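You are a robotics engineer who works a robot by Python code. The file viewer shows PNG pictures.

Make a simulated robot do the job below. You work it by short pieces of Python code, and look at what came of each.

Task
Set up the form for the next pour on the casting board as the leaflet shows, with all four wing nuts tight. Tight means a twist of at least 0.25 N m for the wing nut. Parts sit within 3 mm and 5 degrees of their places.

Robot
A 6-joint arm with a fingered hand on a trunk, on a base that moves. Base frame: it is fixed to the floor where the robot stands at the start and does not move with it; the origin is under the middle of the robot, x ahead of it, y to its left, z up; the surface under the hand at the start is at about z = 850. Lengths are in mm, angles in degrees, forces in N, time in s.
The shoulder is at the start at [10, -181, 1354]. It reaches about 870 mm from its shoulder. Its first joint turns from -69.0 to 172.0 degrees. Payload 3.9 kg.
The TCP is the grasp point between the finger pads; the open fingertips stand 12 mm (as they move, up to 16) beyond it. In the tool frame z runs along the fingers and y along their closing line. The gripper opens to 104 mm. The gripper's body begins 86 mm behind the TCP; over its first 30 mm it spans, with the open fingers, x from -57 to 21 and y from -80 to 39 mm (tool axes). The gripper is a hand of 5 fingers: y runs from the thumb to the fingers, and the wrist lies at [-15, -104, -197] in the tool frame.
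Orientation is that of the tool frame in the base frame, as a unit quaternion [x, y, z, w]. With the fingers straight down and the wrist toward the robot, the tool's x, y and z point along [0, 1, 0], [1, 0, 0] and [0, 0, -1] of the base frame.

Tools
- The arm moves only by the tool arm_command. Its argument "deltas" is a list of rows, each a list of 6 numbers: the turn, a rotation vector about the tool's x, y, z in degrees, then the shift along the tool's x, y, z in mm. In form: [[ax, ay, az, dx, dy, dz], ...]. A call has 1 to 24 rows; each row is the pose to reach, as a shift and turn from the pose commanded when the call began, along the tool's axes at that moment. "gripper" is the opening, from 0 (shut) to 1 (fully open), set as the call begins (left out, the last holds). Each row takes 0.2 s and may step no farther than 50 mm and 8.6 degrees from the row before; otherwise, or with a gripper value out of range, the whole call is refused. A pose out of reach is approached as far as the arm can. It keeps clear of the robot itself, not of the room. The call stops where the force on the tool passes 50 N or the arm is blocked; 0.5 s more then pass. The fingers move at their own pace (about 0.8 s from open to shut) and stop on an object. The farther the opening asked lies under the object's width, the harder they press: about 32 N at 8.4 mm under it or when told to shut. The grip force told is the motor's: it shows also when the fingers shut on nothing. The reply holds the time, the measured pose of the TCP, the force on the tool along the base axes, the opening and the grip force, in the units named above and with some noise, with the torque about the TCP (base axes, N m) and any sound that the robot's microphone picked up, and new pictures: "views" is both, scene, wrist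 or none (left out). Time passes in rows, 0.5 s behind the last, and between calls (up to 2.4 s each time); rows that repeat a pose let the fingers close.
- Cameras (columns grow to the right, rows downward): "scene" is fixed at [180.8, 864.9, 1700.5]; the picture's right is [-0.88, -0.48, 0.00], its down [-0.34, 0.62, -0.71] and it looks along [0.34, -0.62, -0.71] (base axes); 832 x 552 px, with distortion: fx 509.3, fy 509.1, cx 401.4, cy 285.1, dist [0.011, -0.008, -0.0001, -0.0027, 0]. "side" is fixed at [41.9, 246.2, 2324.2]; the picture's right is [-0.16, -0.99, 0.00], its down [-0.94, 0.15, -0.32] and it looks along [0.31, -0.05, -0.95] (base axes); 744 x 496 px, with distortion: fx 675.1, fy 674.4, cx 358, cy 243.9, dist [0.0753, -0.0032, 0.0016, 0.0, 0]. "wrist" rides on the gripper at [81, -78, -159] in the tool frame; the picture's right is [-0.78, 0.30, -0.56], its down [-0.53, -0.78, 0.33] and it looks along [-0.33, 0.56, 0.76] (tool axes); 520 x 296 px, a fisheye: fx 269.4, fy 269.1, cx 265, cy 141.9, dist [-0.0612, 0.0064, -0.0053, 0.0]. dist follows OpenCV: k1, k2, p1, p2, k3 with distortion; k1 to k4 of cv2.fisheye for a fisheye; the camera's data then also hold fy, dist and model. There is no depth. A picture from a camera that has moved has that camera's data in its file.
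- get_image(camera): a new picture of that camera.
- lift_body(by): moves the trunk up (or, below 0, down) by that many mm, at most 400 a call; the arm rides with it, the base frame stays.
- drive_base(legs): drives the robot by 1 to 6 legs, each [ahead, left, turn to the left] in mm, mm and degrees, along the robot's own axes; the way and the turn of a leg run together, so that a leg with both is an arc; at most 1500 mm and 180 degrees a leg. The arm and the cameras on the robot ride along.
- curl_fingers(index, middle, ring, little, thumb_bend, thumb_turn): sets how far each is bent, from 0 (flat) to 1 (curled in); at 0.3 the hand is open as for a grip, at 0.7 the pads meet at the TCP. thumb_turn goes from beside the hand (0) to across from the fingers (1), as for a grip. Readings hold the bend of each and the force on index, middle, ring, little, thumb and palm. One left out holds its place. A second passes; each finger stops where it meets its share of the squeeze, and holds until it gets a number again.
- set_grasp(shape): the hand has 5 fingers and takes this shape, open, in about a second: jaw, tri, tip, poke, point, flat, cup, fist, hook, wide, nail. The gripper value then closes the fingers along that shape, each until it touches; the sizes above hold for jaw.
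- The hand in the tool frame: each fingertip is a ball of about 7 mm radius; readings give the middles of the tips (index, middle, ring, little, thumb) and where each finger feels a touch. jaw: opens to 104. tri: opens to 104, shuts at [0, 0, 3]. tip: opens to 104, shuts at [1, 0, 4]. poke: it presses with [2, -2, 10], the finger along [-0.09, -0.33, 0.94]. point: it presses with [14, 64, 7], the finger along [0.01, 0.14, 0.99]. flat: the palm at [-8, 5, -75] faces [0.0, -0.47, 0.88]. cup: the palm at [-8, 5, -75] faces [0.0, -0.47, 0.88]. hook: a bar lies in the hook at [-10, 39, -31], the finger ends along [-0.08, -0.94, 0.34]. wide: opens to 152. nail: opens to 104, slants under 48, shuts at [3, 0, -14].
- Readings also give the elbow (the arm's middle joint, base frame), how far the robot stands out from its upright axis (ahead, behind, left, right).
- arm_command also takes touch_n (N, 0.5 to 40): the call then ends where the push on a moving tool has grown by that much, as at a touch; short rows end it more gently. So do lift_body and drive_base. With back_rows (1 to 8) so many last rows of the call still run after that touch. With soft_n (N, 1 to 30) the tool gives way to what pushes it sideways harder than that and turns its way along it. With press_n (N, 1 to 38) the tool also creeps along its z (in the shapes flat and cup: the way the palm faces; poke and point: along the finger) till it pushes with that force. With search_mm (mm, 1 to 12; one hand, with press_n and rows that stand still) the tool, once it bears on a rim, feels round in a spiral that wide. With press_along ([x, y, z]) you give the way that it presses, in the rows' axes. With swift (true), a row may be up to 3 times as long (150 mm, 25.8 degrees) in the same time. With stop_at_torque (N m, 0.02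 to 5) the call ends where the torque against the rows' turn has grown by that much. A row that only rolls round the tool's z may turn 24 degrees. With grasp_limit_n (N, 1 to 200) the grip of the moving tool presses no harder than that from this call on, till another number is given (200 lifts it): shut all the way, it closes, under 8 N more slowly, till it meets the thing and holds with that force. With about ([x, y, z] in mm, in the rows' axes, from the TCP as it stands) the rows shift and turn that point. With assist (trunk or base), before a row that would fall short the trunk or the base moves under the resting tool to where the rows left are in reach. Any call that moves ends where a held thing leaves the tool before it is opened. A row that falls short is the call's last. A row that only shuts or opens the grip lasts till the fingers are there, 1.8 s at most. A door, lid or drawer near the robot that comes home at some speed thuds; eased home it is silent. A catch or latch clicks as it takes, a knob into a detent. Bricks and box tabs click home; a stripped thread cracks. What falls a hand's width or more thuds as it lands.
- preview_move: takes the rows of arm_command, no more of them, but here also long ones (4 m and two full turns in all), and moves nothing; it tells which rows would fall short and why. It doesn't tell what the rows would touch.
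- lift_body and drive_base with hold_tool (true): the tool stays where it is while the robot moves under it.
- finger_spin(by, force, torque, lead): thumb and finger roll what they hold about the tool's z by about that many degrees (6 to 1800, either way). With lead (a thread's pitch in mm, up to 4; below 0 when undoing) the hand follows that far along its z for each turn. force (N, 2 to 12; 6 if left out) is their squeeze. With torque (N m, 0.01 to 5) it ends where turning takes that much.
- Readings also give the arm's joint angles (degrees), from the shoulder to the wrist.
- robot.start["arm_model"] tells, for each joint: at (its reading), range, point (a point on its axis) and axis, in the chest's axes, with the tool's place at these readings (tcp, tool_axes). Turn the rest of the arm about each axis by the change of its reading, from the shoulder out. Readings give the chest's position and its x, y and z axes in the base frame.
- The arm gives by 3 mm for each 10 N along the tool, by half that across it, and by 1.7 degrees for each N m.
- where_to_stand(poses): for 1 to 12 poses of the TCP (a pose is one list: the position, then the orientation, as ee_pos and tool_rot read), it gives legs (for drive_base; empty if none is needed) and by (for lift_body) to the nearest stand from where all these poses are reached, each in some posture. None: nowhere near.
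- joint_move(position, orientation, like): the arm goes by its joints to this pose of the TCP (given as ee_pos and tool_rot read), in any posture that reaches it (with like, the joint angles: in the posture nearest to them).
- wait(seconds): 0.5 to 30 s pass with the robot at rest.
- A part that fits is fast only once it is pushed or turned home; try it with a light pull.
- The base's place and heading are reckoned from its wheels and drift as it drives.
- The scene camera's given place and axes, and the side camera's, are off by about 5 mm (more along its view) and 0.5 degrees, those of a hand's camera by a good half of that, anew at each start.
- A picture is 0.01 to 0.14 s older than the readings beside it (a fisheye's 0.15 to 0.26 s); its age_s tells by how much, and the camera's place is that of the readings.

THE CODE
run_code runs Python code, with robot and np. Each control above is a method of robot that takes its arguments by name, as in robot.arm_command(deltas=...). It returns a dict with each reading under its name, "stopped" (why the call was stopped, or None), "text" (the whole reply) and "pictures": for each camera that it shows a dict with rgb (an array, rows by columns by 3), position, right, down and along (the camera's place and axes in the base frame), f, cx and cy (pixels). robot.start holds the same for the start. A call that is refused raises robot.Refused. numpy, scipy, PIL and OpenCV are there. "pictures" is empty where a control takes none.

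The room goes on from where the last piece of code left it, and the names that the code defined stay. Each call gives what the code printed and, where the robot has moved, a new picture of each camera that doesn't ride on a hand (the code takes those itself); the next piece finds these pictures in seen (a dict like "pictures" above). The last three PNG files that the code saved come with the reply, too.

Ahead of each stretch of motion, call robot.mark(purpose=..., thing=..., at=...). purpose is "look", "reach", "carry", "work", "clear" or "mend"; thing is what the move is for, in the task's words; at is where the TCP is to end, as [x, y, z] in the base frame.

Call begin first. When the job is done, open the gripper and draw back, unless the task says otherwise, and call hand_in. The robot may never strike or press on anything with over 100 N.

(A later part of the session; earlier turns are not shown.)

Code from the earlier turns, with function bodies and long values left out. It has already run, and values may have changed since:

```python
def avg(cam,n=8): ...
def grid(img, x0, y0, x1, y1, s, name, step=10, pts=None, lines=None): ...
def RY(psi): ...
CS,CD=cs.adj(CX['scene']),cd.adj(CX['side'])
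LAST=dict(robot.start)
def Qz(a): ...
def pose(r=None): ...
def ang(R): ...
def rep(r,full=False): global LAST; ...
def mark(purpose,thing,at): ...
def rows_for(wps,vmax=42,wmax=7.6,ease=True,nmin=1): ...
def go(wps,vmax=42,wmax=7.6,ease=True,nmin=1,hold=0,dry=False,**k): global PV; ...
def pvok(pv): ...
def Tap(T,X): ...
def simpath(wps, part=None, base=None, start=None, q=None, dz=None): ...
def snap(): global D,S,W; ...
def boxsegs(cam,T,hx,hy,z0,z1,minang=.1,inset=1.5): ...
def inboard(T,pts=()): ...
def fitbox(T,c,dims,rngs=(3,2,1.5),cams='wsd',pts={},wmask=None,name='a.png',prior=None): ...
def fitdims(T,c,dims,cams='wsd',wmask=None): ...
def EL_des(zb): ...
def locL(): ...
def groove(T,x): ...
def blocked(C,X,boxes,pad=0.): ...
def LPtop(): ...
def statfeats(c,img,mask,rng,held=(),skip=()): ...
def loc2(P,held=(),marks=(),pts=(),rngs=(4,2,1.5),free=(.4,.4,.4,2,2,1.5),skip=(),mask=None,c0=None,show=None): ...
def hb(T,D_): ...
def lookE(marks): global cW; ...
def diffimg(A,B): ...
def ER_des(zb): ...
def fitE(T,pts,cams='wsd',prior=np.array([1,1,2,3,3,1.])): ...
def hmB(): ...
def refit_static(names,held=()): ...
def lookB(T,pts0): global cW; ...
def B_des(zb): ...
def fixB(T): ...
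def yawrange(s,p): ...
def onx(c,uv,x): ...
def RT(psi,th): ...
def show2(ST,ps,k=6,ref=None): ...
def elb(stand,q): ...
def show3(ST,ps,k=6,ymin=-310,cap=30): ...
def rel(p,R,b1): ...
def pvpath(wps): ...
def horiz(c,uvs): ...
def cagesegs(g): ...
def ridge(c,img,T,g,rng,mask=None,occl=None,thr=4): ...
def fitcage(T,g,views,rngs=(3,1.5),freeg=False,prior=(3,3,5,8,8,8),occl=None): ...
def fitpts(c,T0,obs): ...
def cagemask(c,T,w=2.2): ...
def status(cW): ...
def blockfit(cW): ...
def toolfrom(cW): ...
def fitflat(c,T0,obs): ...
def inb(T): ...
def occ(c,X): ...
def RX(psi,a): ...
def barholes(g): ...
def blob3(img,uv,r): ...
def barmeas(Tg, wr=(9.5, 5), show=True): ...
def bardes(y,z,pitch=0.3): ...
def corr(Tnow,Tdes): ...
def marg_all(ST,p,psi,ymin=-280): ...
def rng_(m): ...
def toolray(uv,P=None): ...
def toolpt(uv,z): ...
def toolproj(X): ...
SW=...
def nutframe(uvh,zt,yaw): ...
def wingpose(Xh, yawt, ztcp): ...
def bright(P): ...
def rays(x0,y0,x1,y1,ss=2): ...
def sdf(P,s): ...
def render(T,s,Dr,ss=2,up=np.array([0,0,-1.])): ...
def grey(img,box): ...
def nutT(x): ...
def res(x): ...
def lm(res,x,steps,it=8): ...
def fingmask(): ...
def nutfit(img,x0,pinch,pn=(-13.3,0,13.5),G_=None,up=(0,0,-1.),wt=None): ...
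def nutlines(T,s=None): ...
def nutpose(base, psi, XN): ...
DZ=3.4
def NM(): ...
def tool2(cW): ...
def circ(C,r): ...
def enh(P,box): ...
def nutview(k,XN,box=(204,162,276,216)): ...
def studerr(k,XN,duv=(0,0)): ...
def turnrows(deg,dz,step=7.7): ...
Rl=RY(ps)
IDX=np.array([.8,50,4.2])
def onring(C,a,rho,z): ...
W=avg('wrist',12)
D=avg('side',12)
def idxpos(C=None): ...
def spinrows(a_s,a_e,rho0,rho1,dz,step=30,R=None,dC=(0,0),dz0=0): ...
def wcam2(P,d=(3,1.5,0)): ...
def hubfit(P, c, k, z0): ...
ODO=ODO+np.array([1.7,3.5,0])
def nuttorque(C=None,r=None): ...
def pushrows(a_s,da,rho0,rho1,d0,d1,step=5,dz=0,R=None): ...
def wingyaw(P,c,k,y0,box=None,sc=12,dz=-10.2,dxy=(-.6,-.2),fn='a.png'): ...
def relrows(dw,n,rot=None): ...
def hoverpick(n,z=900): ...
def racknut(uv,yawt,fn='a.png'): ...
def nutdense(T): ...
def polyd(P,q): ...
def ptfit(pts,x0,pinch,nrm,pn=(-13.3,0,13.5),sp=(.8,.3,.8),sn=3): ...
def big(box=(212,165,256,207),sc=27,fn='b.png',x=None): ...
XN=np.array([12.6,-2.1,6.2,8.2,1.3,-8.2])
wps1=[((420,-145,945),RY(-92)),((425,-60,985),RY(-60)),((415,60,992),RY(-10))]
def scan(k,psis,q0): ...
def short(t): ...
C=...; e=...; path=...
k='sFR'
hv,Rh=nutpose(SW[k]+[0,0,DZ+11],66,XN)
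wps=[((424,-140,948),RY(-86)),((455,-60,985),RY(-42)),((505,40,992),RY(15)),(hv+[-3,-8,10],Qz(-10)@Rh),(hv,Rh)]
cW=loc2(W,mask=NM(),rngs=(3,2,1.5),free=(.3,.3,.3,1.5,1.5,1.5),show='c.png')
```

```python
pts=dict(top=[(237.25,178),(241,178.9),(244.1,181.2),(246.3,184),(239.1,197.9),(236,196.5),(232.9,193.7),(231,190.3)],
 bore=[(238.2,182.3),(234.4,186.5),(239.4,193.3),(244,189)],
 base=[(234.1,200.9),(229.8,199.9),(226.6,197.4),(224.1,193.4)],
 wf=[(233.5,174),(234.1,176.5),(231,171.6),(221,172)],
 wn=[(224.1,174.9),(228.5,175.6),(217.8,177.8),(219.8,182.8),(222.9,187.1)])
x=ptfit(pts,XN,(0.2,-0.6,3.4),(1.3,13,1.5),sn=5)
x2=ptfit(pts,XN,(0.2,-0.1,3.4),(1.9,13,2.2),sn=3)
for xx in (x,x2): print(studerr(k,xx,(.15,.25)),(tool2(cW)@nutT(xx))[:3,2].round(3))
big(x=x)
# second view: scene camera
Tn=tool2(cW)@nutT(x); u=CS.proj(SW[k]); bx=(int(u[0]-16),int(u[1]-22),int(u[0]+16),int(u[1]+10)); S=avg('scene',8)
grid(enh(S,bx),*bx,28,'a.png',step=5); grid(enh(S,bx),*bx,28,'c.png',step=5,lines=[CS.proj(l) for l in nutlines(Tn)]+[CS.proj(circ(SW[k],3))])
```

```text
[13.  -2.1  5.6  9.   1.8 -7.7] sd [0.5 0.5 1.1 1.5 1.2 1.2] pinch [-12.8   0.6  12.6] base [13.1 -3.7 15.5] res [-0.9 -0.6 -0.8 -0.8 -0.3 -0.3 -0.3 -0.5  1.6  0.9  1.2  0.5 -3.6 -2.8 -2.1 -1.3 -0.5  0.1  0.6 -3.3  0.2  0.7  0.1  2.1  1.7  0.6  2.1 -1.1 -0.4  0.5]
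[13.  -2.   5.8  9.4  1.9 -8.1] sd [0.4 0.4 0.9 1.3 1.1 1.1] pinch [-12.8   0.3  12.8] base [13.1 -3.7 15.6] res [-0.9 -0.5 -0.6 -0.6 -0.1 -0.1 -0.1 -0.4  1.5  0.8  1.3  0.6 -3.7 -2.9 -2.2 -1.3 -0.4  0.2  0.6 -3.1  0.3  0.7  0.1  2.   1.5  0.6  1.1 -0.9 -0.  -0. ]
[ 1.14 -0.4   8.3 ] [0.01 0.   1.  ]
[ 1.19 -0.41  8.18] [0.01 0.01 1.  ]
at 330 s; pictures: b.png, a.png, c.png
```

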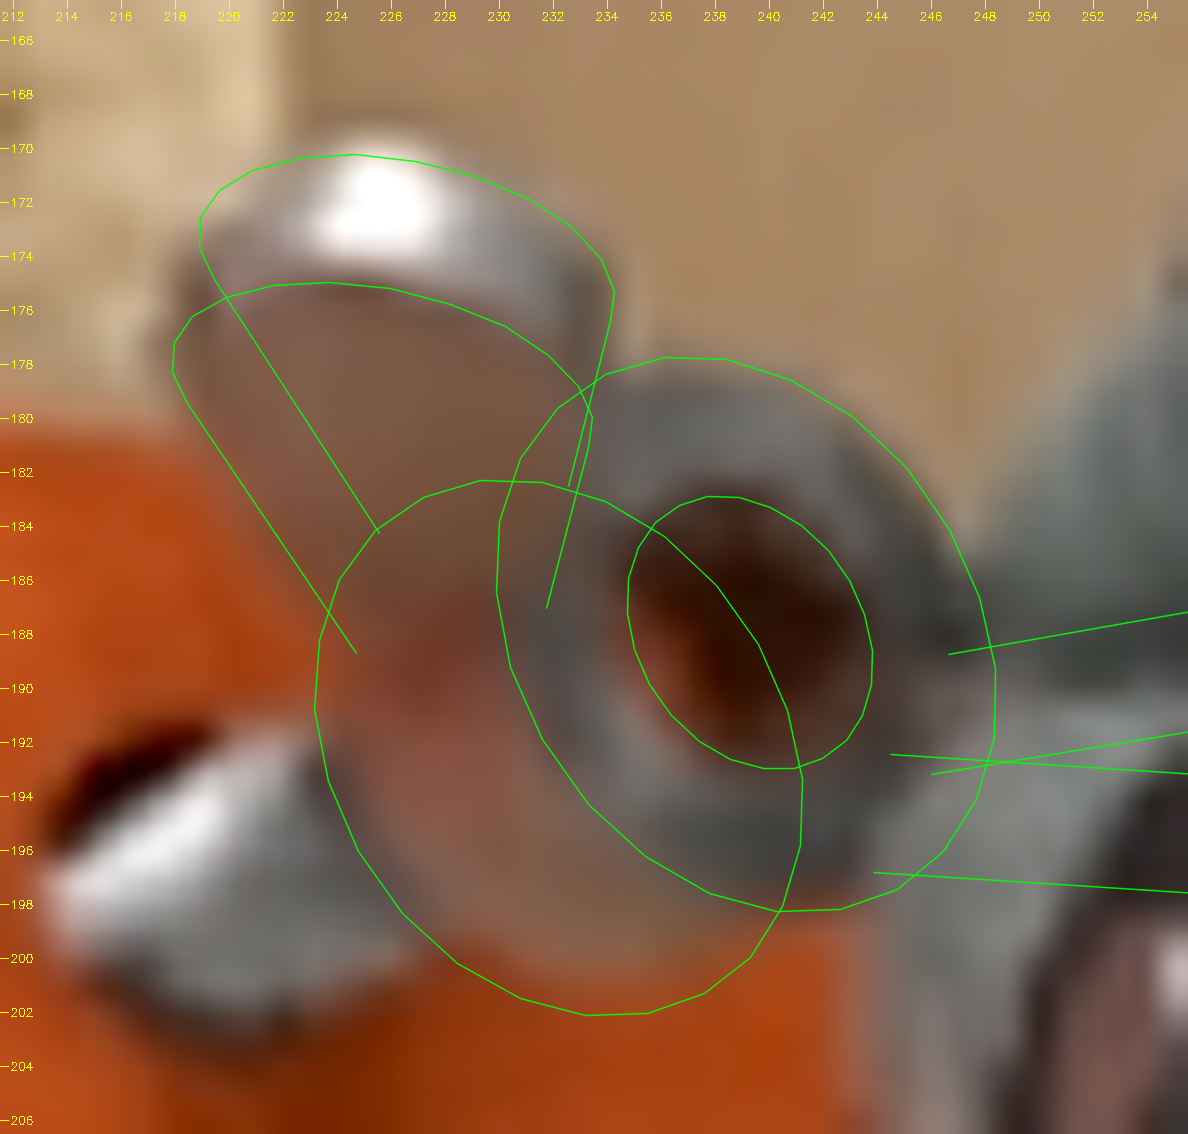

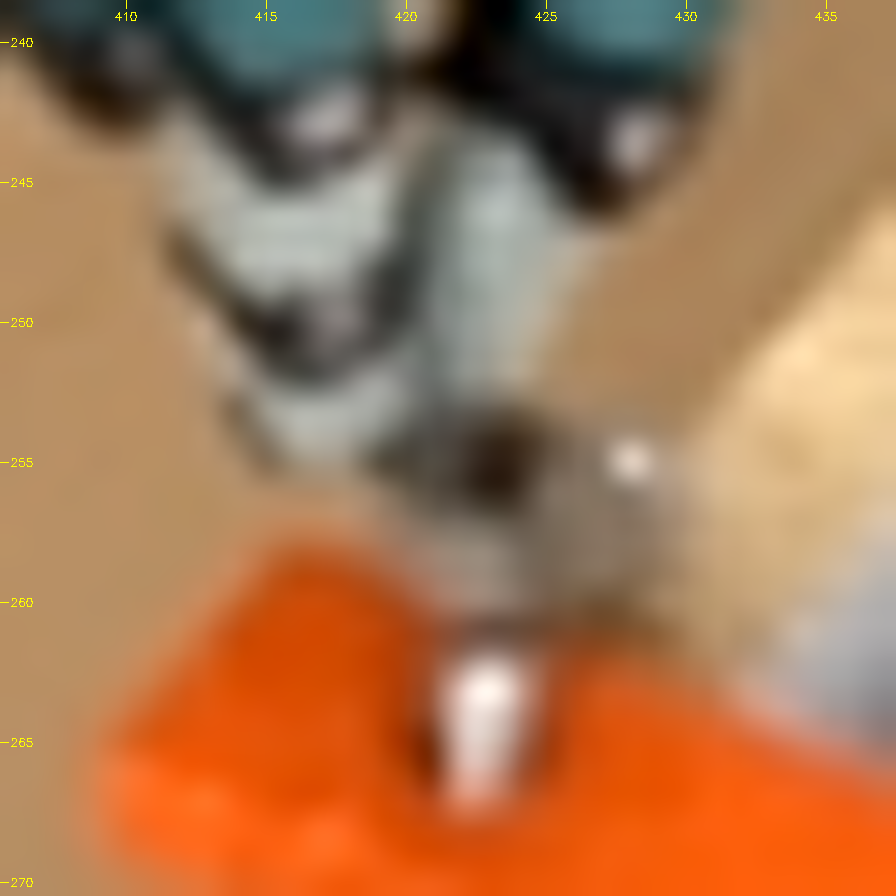

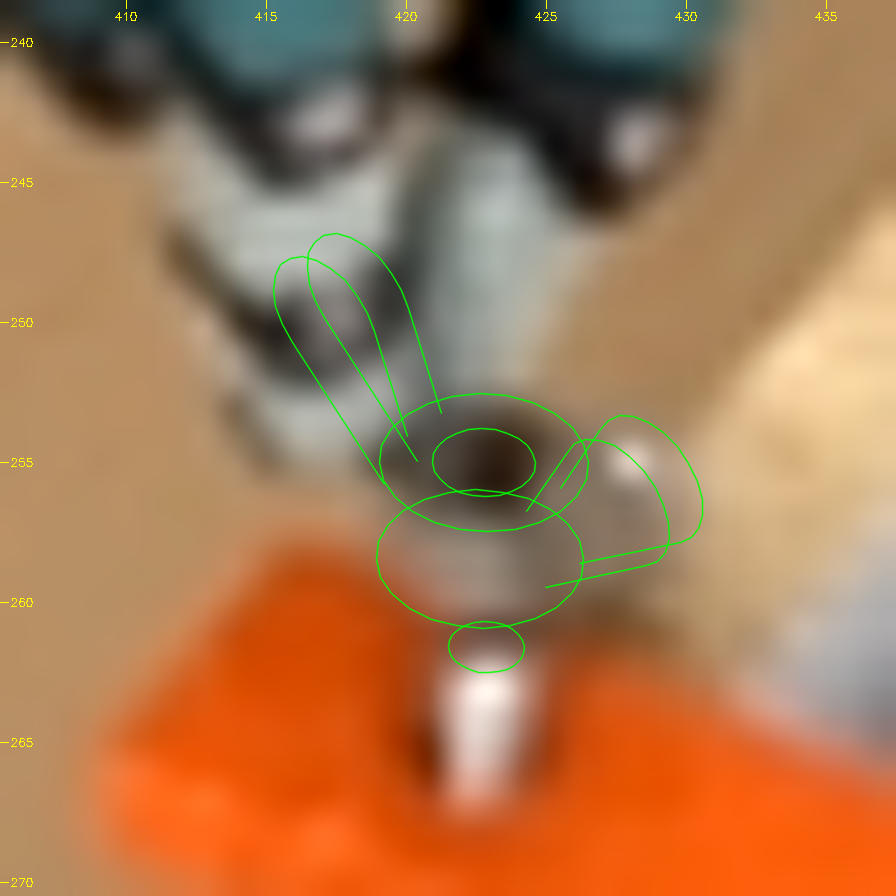

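```python
XN=np.array([13,-2.05,5.7,9,1.8,-7.9])
def lowerrows(dxy,zs):
    p,R=pose(); return [[0,0,0]+[float(v) for v in (R.T@np.array([dxy[0]*min(1,(i+1)/2),dxy[1]*min(1,(i+1)/2),-z])).round(3)] for i,z in enumerate(zs)]
r=rep(robot.arm_command(deltas=lowerrows((-.9,.4),[2,4.5,6.5,8,9.2,10.4,11.6,12.6,13.6]),touch_n=2.2)); print(r['fingertips'],r['finger forces'])
snap(); cW=loc2(W,mask=NM(),rngs=(3,2,1.5),free=(.3,.3,.3,1.5,1.5,1.5)); T=nutview(k,XN)
```

```text
t 332.0 stop None p [538.8 102.7 959.6] ypr [65.51  7.64 -3.71] F [-0.1, -1.3, 0.2] M [-0.02, -0.02, 0.05] gap 0.3 gf 13.9 q [34, 40, 0, 59, 70, -72, -59]
[[0.9, 4.4, 4.0], [-8.3, -2.4, -58.1], [-25.4, -4.2, -64.8], [-36.7, -5.1, -70.7], [-0.2, -7.9, 3.3]] [13.1, 0.0, 0.0, 0.0, 14.4, 0.0]
loc n 399 adj [ 0.03 -0.37  0.42 -2.87  1.74 -1.69] med 0.54 pts []
nut base - stud tip [ 0.   0.7 -2.8] axis [0.01 0.01 1.  ] tcp [540.3 101.8 955.5] [538.81 102.66 959.6 ]
at 332 s; pictures: scene, side, a.png, b.png
```

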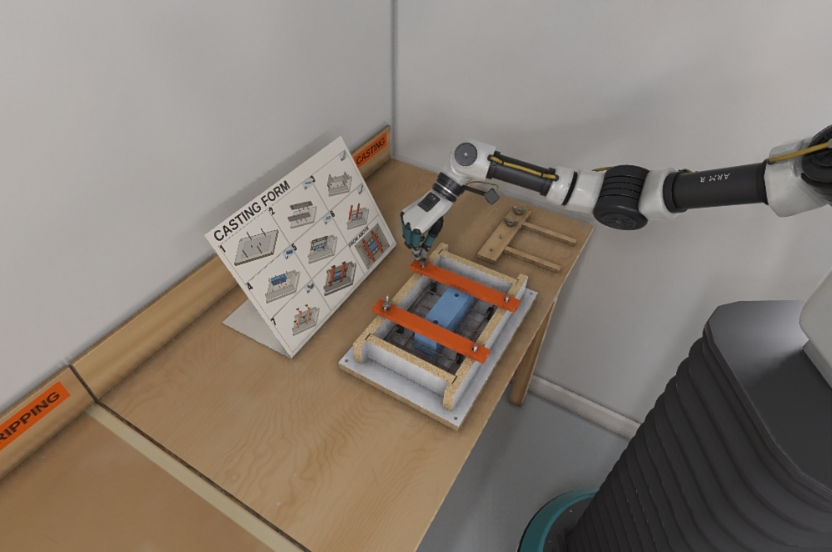

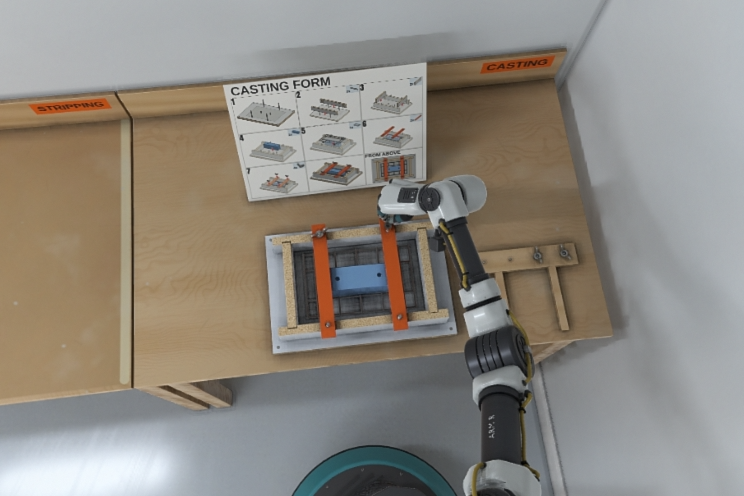

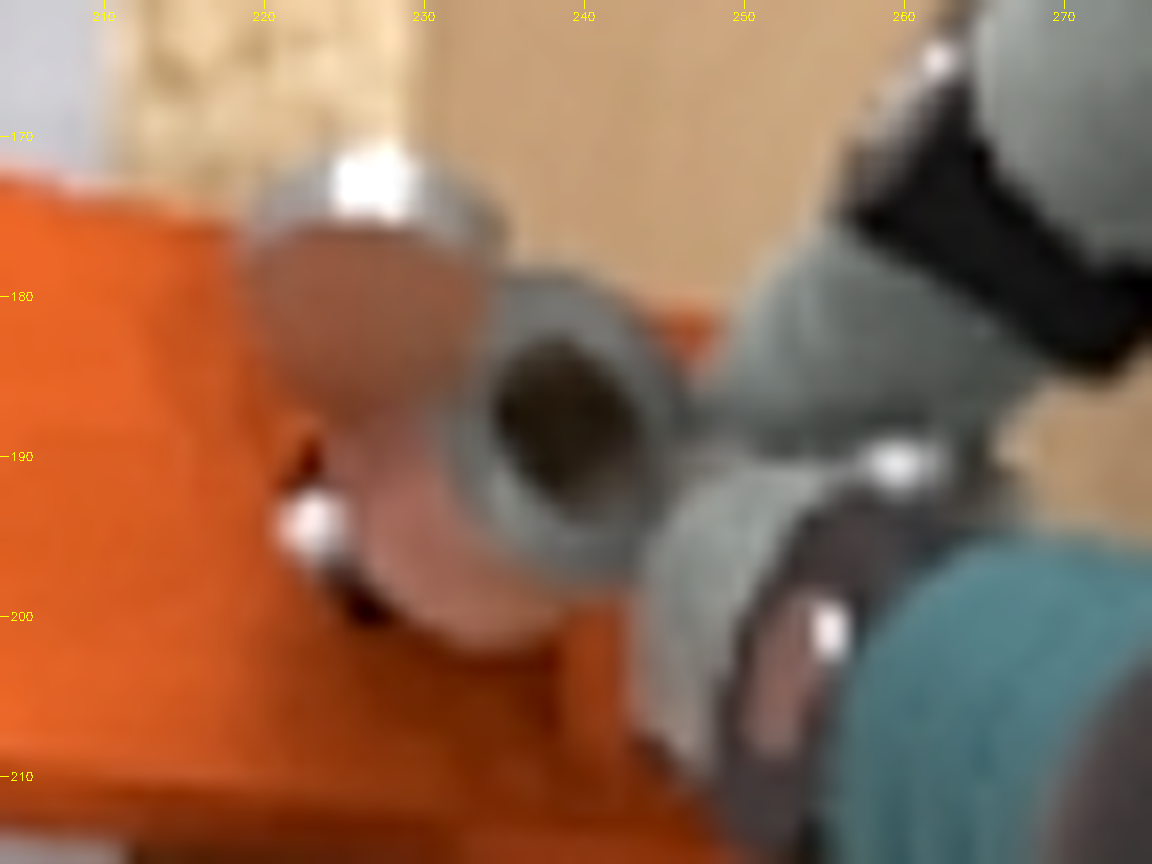

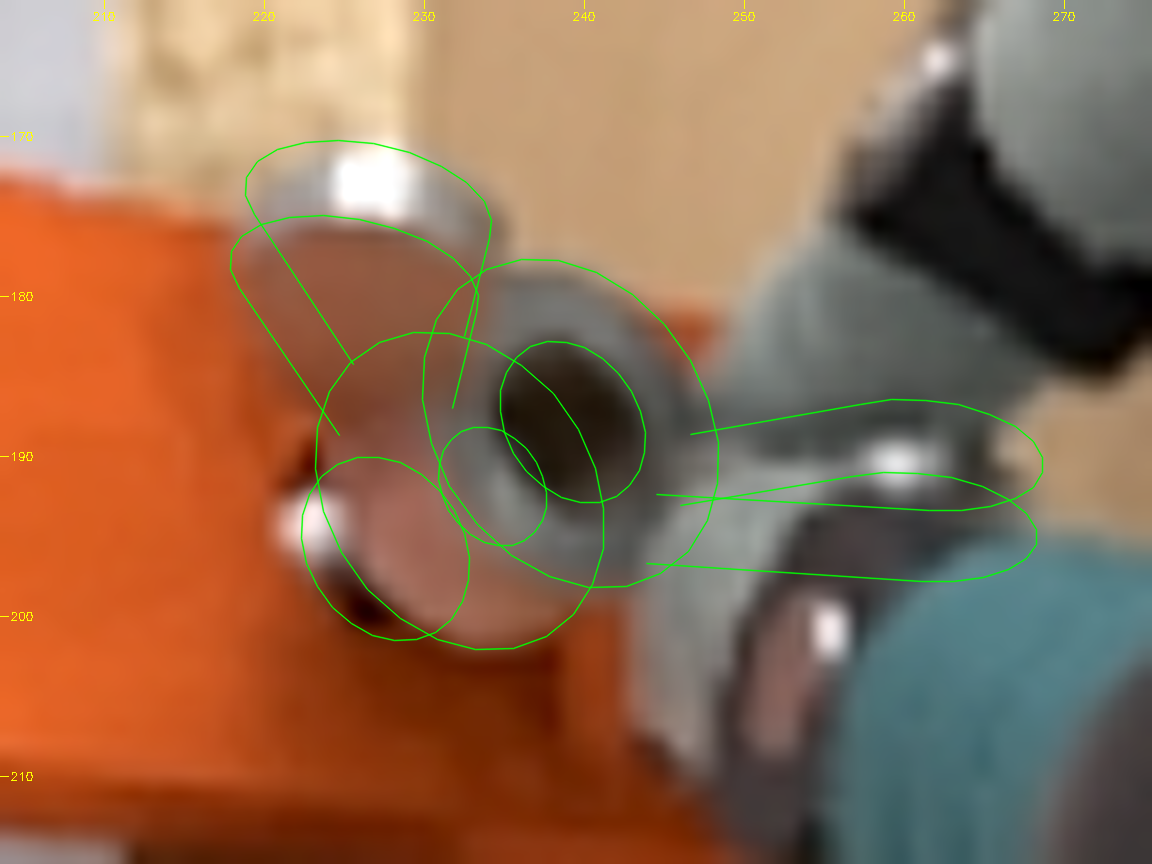

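```python
p,R=pose(); mark('work','wing nut',SW[k]+[0,0,DZ-4]+Qz(-111)@(p-(SW[k]+[0,0,DZ-3])))
rows=turnrows(111,1.6); ab=[13.1,-3.7,15.6]
print(short(robot.preview_move(deltas=rows)['text']))
r=rep(robot.arm_command(deltas=rows,about=ab,grasp_limit_n=9)); print(r['fingertips'],r['finger forces'])
snap(); cW=loc2(W,mask=NM(),rngs=(3,2,1.5),free=(.3,.3,.3,1.5,1.5,1.5),show='c.png'); T=nutview(k,XN)
```

```text
ok
t 335.3 stop None p [518.   95.3 956.3] ypr [-44.99  -6.19  -6.12] F [1.8, -1.9, -0.8] M [0.01, 0.04, 0.01] gap 0.3 gf 9.0 q [27, 14, 0, 71, -30, -82, 70]
[[0.6, 6.2, 4.0], [-8.3, -2.4, -58.1], [-25.4, -4.2, -64.8], [-36.7, -5.1, -70.7], [-0.2, -7.9, 3.3]] [9.9, 0.0, 0.1, 0.0, 7.7, 0.0]
loc n 163 adj [-1.86  1.67  2.31  2.72  5.33 -0.7 ] med 0.45 pts []
nut base - stud tip [-0.  -0.9 -5.1] axis [ 0.   -0.02  1.  ] tcp [520.2  93.5 953.1] [518.02  95.29 956.3 ]
at 335 s; pictures: scene, side, c.png, a.png, b.png
```

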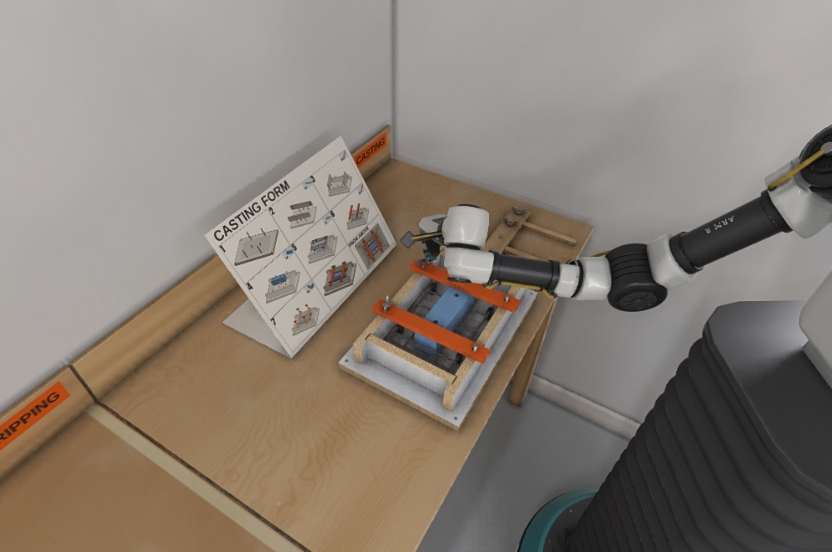

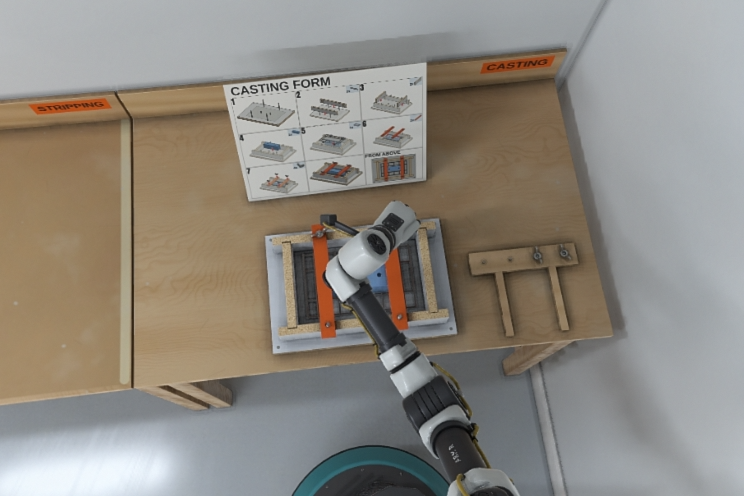

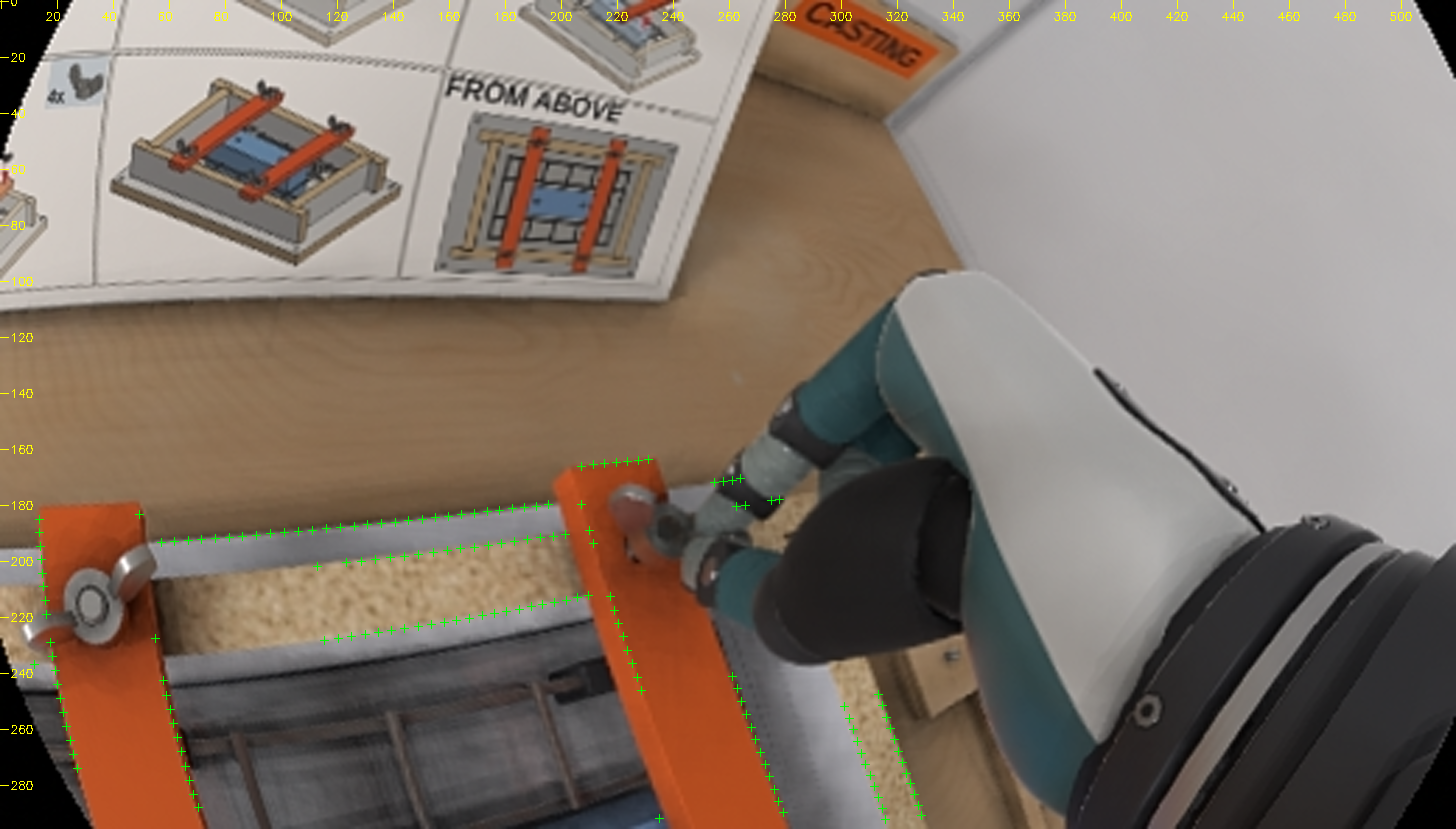

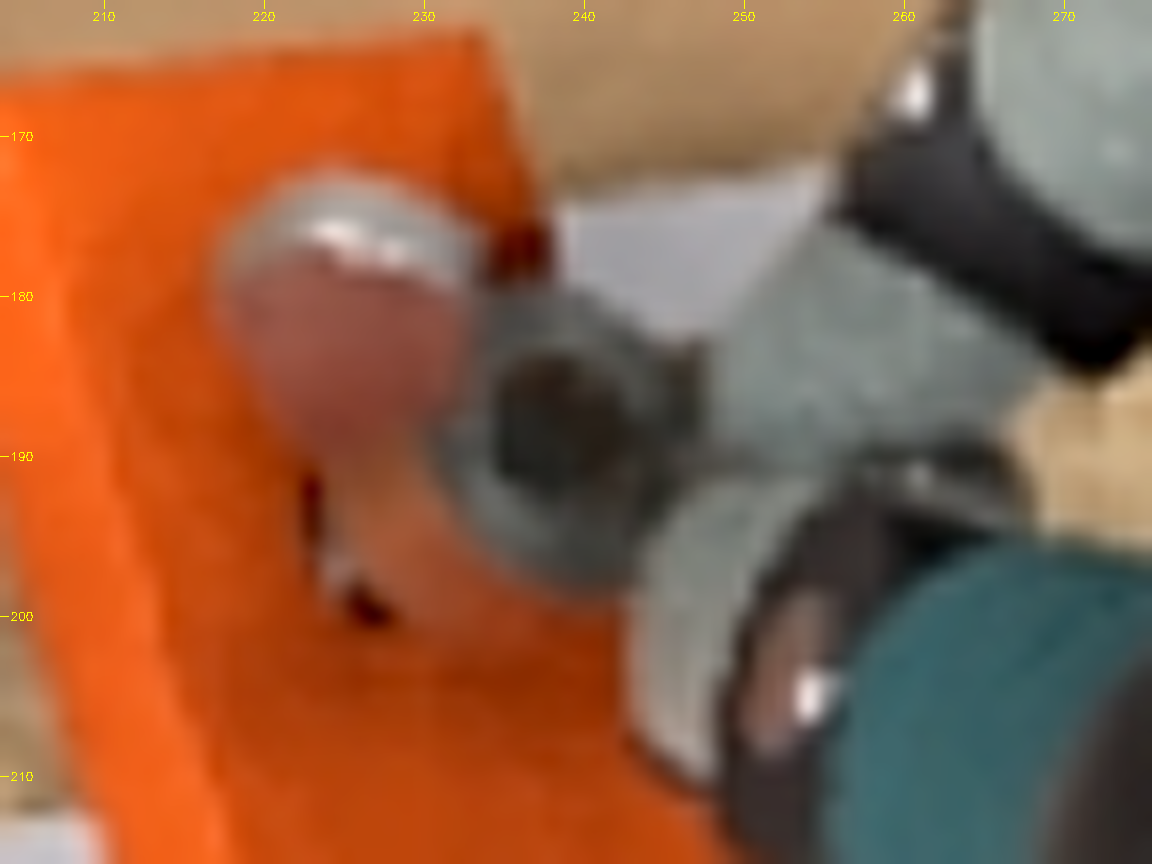

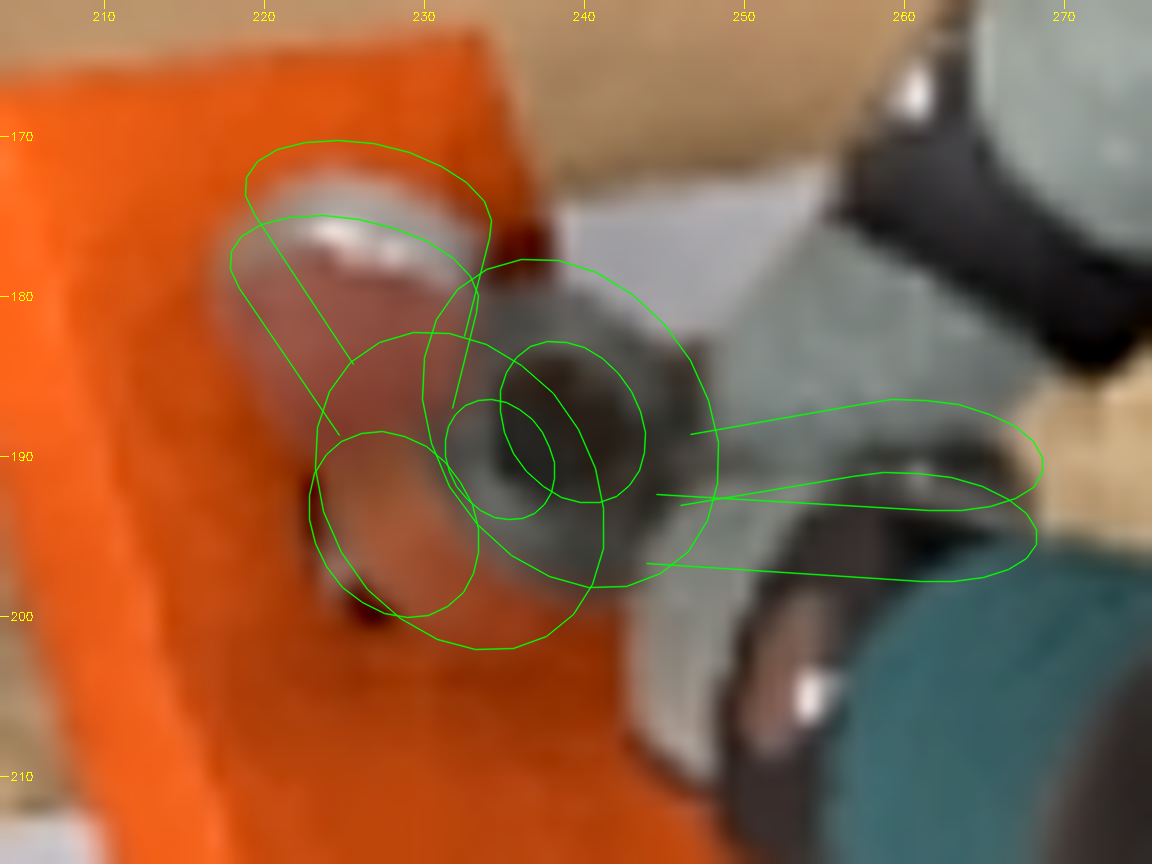

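```python
ODO=ODO+np.array([2.0,-1.2,0]); Hw=SW[k].copy(); p,R=pose(); print(p+R@[13.1,-3.7,15.6])
a0=-70.; tgt=onring(Hw,a0,18.2,956)-Rl@IDX
mark('work','wing nut',tgt)
rows=rows_for([(tgt,Rl)],vmax=13); rows=np.vstack([np.zeros(6),rows,rows[-1:]])
r=rep(robot.arm_command(deltas=[[float(v) for v in x.round(3)] for x in rows],gripper=88/104)); print(r['fingertips'][0],r['finger forces'],idxpos())
snap(); cW=loc2(W,mask=NM(),rngs=(3,2,1.5),free=(.3,.3,.3,1.5,1.5,1.5)); Tt=tool2(cW); print(Tt[:3,3],hubfit(W,cW,k,0)); wingyaw(W,cW,k,-126,dz=-5.4,dxy=(0,0))
```

```text
[528.42 104.22 940.31]
t 337.9 stop None p [497.5 123.8 960.9] ypr [-44.84  -0.22   0.53] F [1.0, -0.8, 0.8] M [-0.04, -0.02, 0.01] gap 88.5 gf 0.1 q [28, 13, 0, 75, -23, -90, 67]
[0.1, 51.4, 4.2] [0.0, 0.0, 0.1, 0.1, 0.1, 0.0] (-71.2, 16.9, 956.5)
loc n 289 adj [-0.52  0.48 -0.17  2.14  1.56 -0.69] med 0.51 pts []
[497.15 122.63 957.31] (np.float64(5.200000000000008), array([-0.85, -0.98]), np.float64(0.232))
at 338 s; pictures: scene, side, a.png
```

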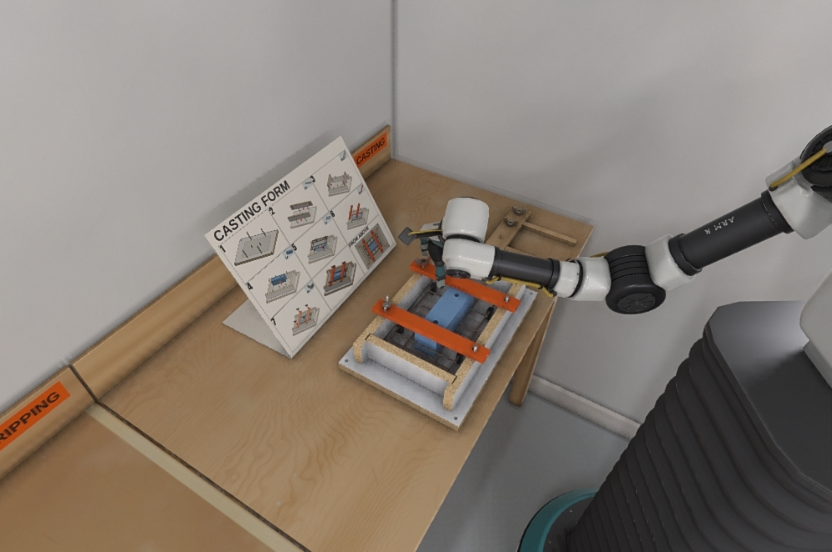

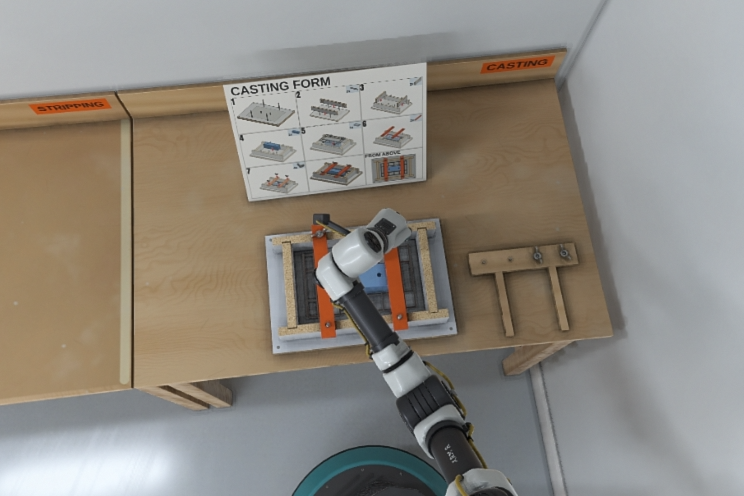

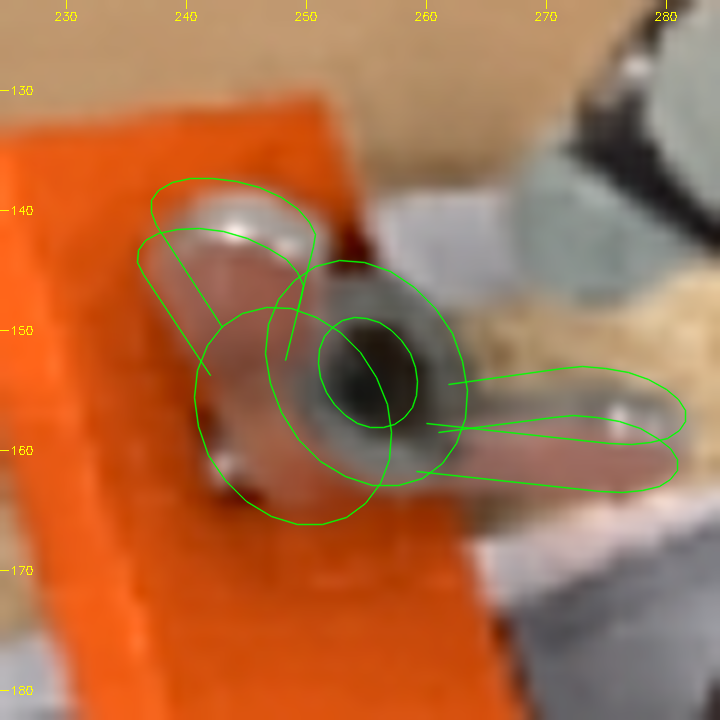

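```python
Hw=SW[k]+[-.3,.5,0]   # axis in the pose frame
def spin(turns,dz,rho0=17.7,rho1=17.7,tn=8,step=30,**kw):
    global a0
    rows=spinrows(a0,a0-360*turns,rho0,rho1,dz,step=step,**kw); pv=robot.preview_move(deltas=rows); assert pvok(pv),pv['text']
    r=rep(robot.arm_command(deltas=rows,touch_n=tn)); a0-=360*turns; nuttorque(); return r
a0=-71.3
mark('work','wing nut',onring(Hw,a0,17.7,950.5)-Rl@IDX)
r=spin(2,-2.6)
if r['stopped'] is None and r['finger forces'][0]>0.7: r=spin(2,-2.3)
snap(); cW=loc2(W,mask=NM(),rngs=(3,2,1.5),free=(.3,.3,.3,1.5,1.5,1.5)); Tt=tool2(cW); print(Tt[:3,3],hubfit(W,cW,k,0)); wingyaw(W,cW,k,-100,dz=-9.5,dxy=(-.6,-.7))
```

```text
t 347.3 stop None p [498.4 124.3 956. ] ypr [-44.63  -0.09   0.21] F [2.1, 1.4, -0.8] M [0.0, 0.0, 0.06] gap 86.4 gf 0.1 q [28, 13, 0, 75, -23, -89, 67]
torque sensor -0.020 by touch 0.043307063268677615 ball a -64.5 rho 20.7 z 952.8 tip [0.3, 53.4, 3.1] touch [-3.3, 49.3, 0.7] ff 2.1
t 356.8 stop None p [500.3 124.9 954.7] ypr [-44.63  -0.09   0.21] F [1.9, 1.1, -1.1] M [0.04, -0.03, 0.06] gap 85.8 gf 0.0 q [28, 13, 0, 75, -23, -89, 67]
torque sensor -0.007 by touch 0.039565844803449365 ball a -59.1 rho 21.0 z 951.5 tip [0.3, 53.4, 3.1] touch [-3.6, 49.2, 0.7] ff 2.2
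loc n 293 adj [-0.04  0.51  0.11  1.06  2.24 -1.05] med 0.49 pts []
[497.56 123.96 951.54] (np.float64(1.100000000000005), array([-1.06, -0.54]), np.float64(0.293))
at 357 s; pictures: scene, side, a.png
```

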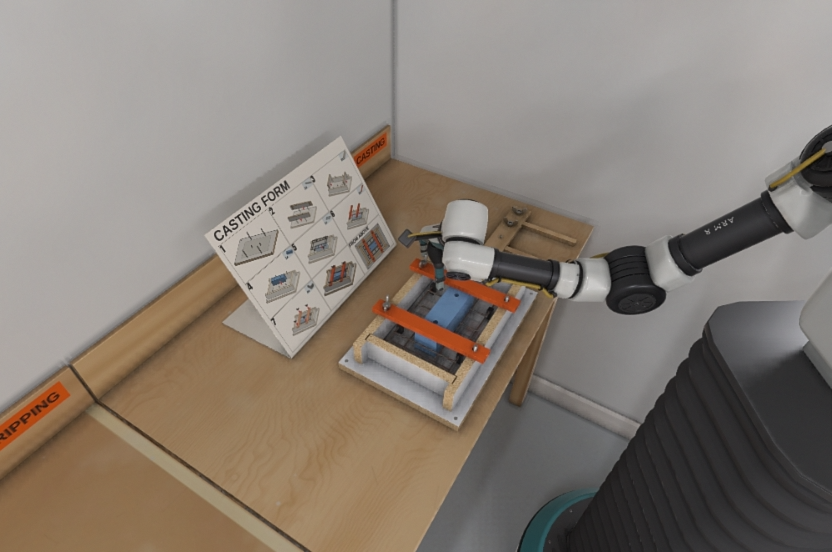

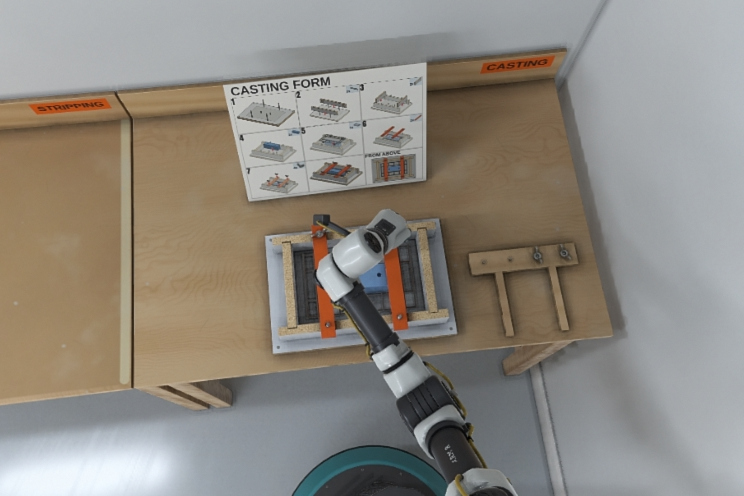

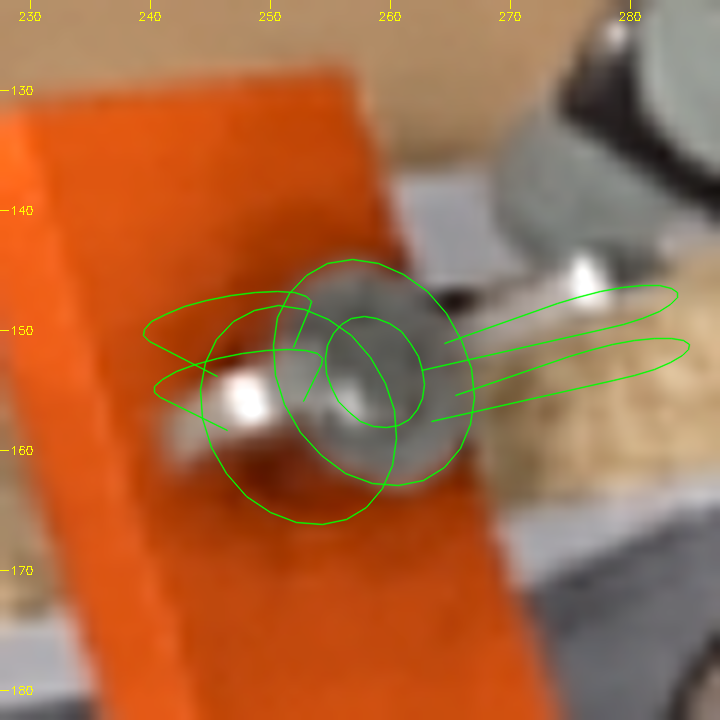

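```python
r=spin(2,-2.0,rho1=17.3,tn=10); print(idxpos())
snap(); cW=loc2(W,mask=NM(),rngs=(3,2,1.5),free=(.3,.3,.3,1.5,1.5,1.5)); Tt=tool2(cW); print(Tt[:3,3],hubfit(W,cW,k,0))
b=Tap(Tt,np.array(LAST['fingertips'][0]))-SW[k]-[-.6,-.7,0]; ab=np.degrees(np.arctan2(b[1],b[0])); wy=ab-np.degrees(np.arcsin(8.3/np.linalg.norm(b[:2]))); print('ball',ab,np.linalg.norm(b[:2]),'wing',wy)
wingyaw(W,cW,k,wy,dz=-10.2,dxy=(-.6,-.7)); u=CD.proj(SW[k]); grid(D['rgb'],int(u[0]-20),int(u[1]-20),int(u[0]+20),int(u[1]+20),20,'b.png')
```

```text
t 361.3 stop stopped in row 11: the force on the tool changed by as much as was asked; the commanded pose now lies on the row's line, as far along as the tool got p [506.7 151.6 953.6] ypr [-44.73   0.61   0.62] F [-6.3, 6.3, -0.2] M [0.05, 0.04, -0.03] gap 92.3 gf 0.0 q [31, 11, 0, 70, -25, -88, 68]
torque sensor 0.127 by touch 0.12125819657888896 ball a 42.8 rho 19.0 z 947.6 tip [1.1, 48.2, 5.3] touch [-4.3, 55.4, 10.3] ff 7.5
(37.2, 18.9, 948.6)
loc n 297 adj [-0.04  0.42  0.26  2.64  0.43 -0.98] med 0.41 pts []
[505.52 150.   950.89] (np.float64(0.20000000000000373), array([-0.11, -0.19]), np.float64(0.186))
ball 43.73497247151479 18.471239721047937 wing 17.03316325648549
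at 361 s; pictures: scene, side, a.png, b.png
```

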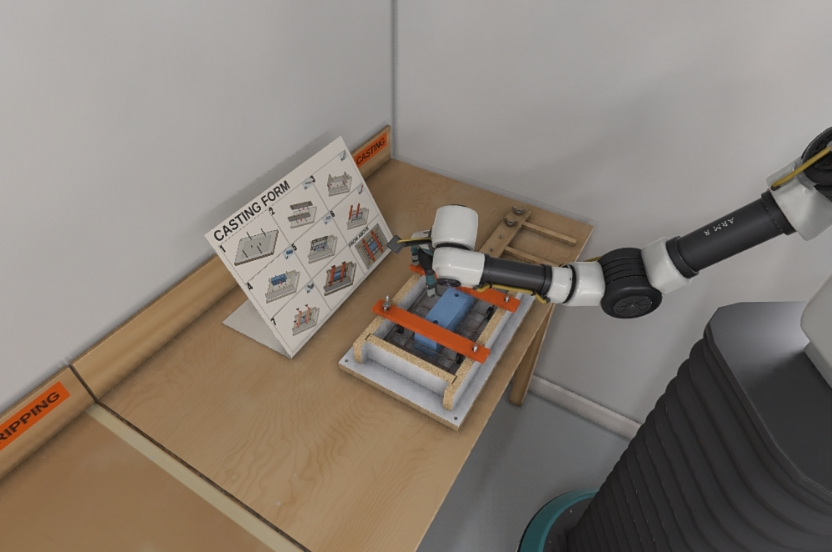

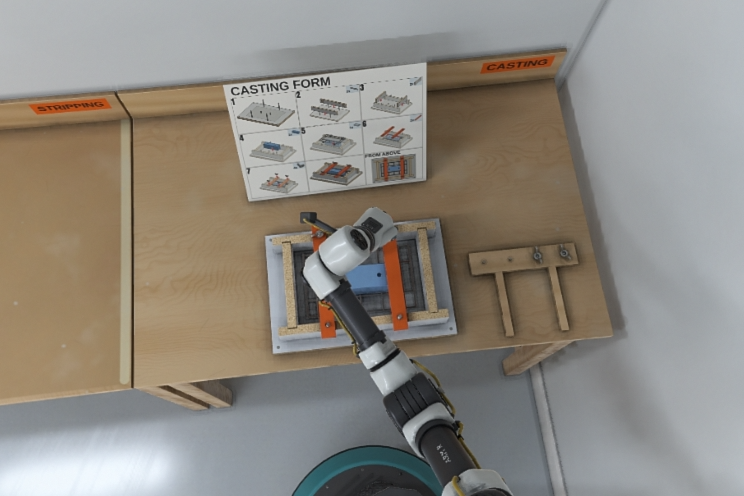

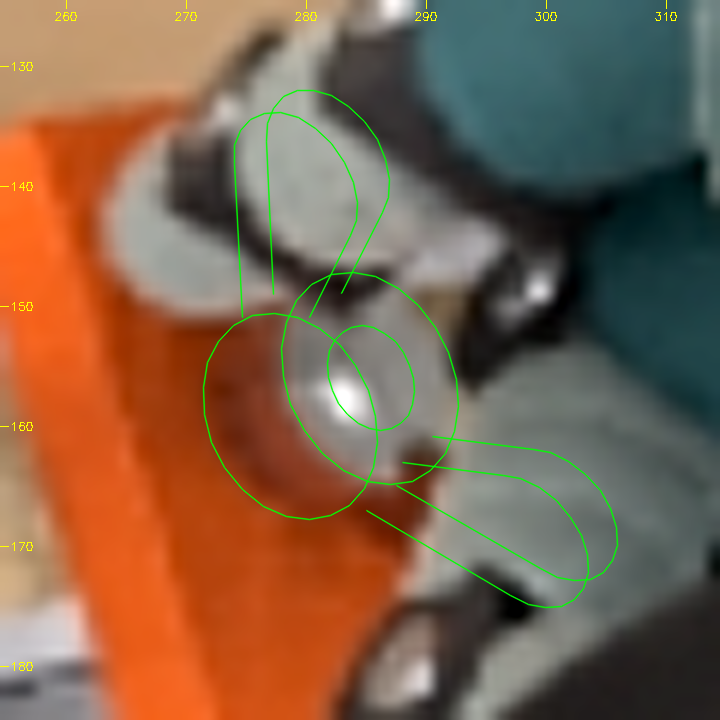

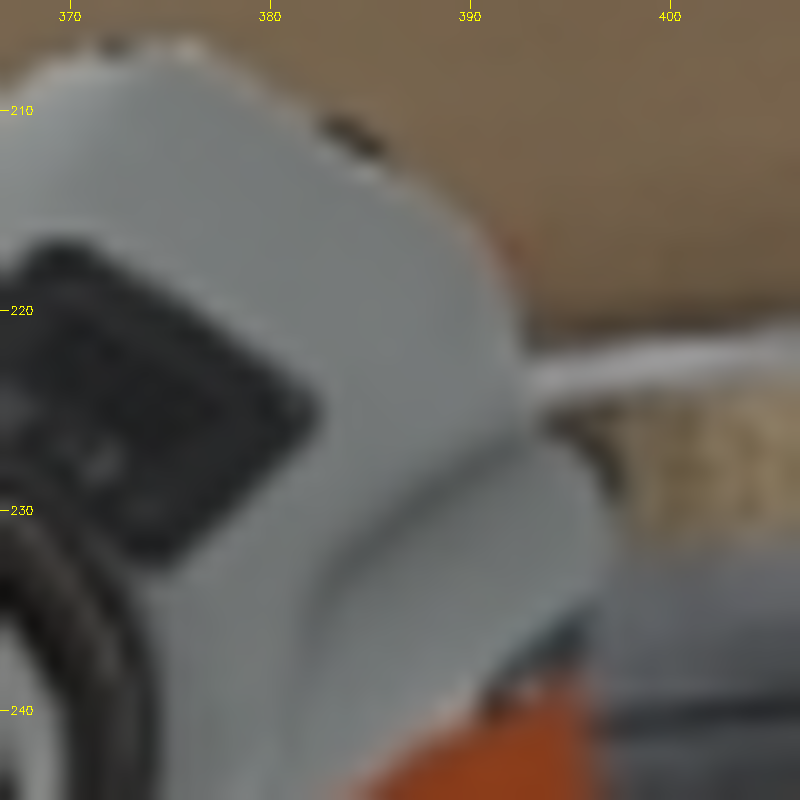

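```python
p,R=pose(); psi=54
mark('reach','wing nut',[Hw[0],Hw[1],954])
go([((p[0]-1,p[1]+1,968),RY(-38)),((p[0]+4,p[1]-10,982),RY(-20)),((Hw[0],Hw[1],980),RY(35)),((Hw[0],Hw[1],974),RY(psi))],vmax=14,gripper=17/104,grasp_limit_n=60,hold=1)
print(LAST['fingertips'],LAST['finger forces'])
snap(); cW=loc2(W,mask=NM(),rngs=(3,2,1.5),free=(.3,.3,.3,1.5,1.5,1.5)); Tt=tool2(cW); print(Tt[:3,3],ang(Tt[:3,:3]),hubfit(W,cW,k,0)); wingyaw(W,cW,k,10,dxy=(-.6,-.7),sc=16)
```

```text
t 364.7 stop None p [529.8 102.  975.8] ypr [53.73 -0.51 -0.43] F [0.8, 0.8, 0.0] M [-0.01, 0.0, -0.04] gap 17.9 gf 0.1 q [28, 39, 0, 74, 55, -74, -35]
[[1.0, 14.7, 4.5], [-7.8, -4.8, -47.1], [-25.1, -6.8, -54.9], [-35.7, -7.7, -61.8], [-0.4, -16.7, 3.2]] [0.0, 0.0, 0.1, 0.1, 0.1, 0.0]
loc n 544 adj [ 0.24 -0.83 -0.59 -2.34  1.24 -0.93] med 0.5 pts []
[529.49 100.33 972.37] [53.01 -0.34 -0.76] (np.float64(-2.899999999999999), array([-0.03, -0.95]), np.float64(0.406))
at 365 s; pictures: scene, side, a.png
```

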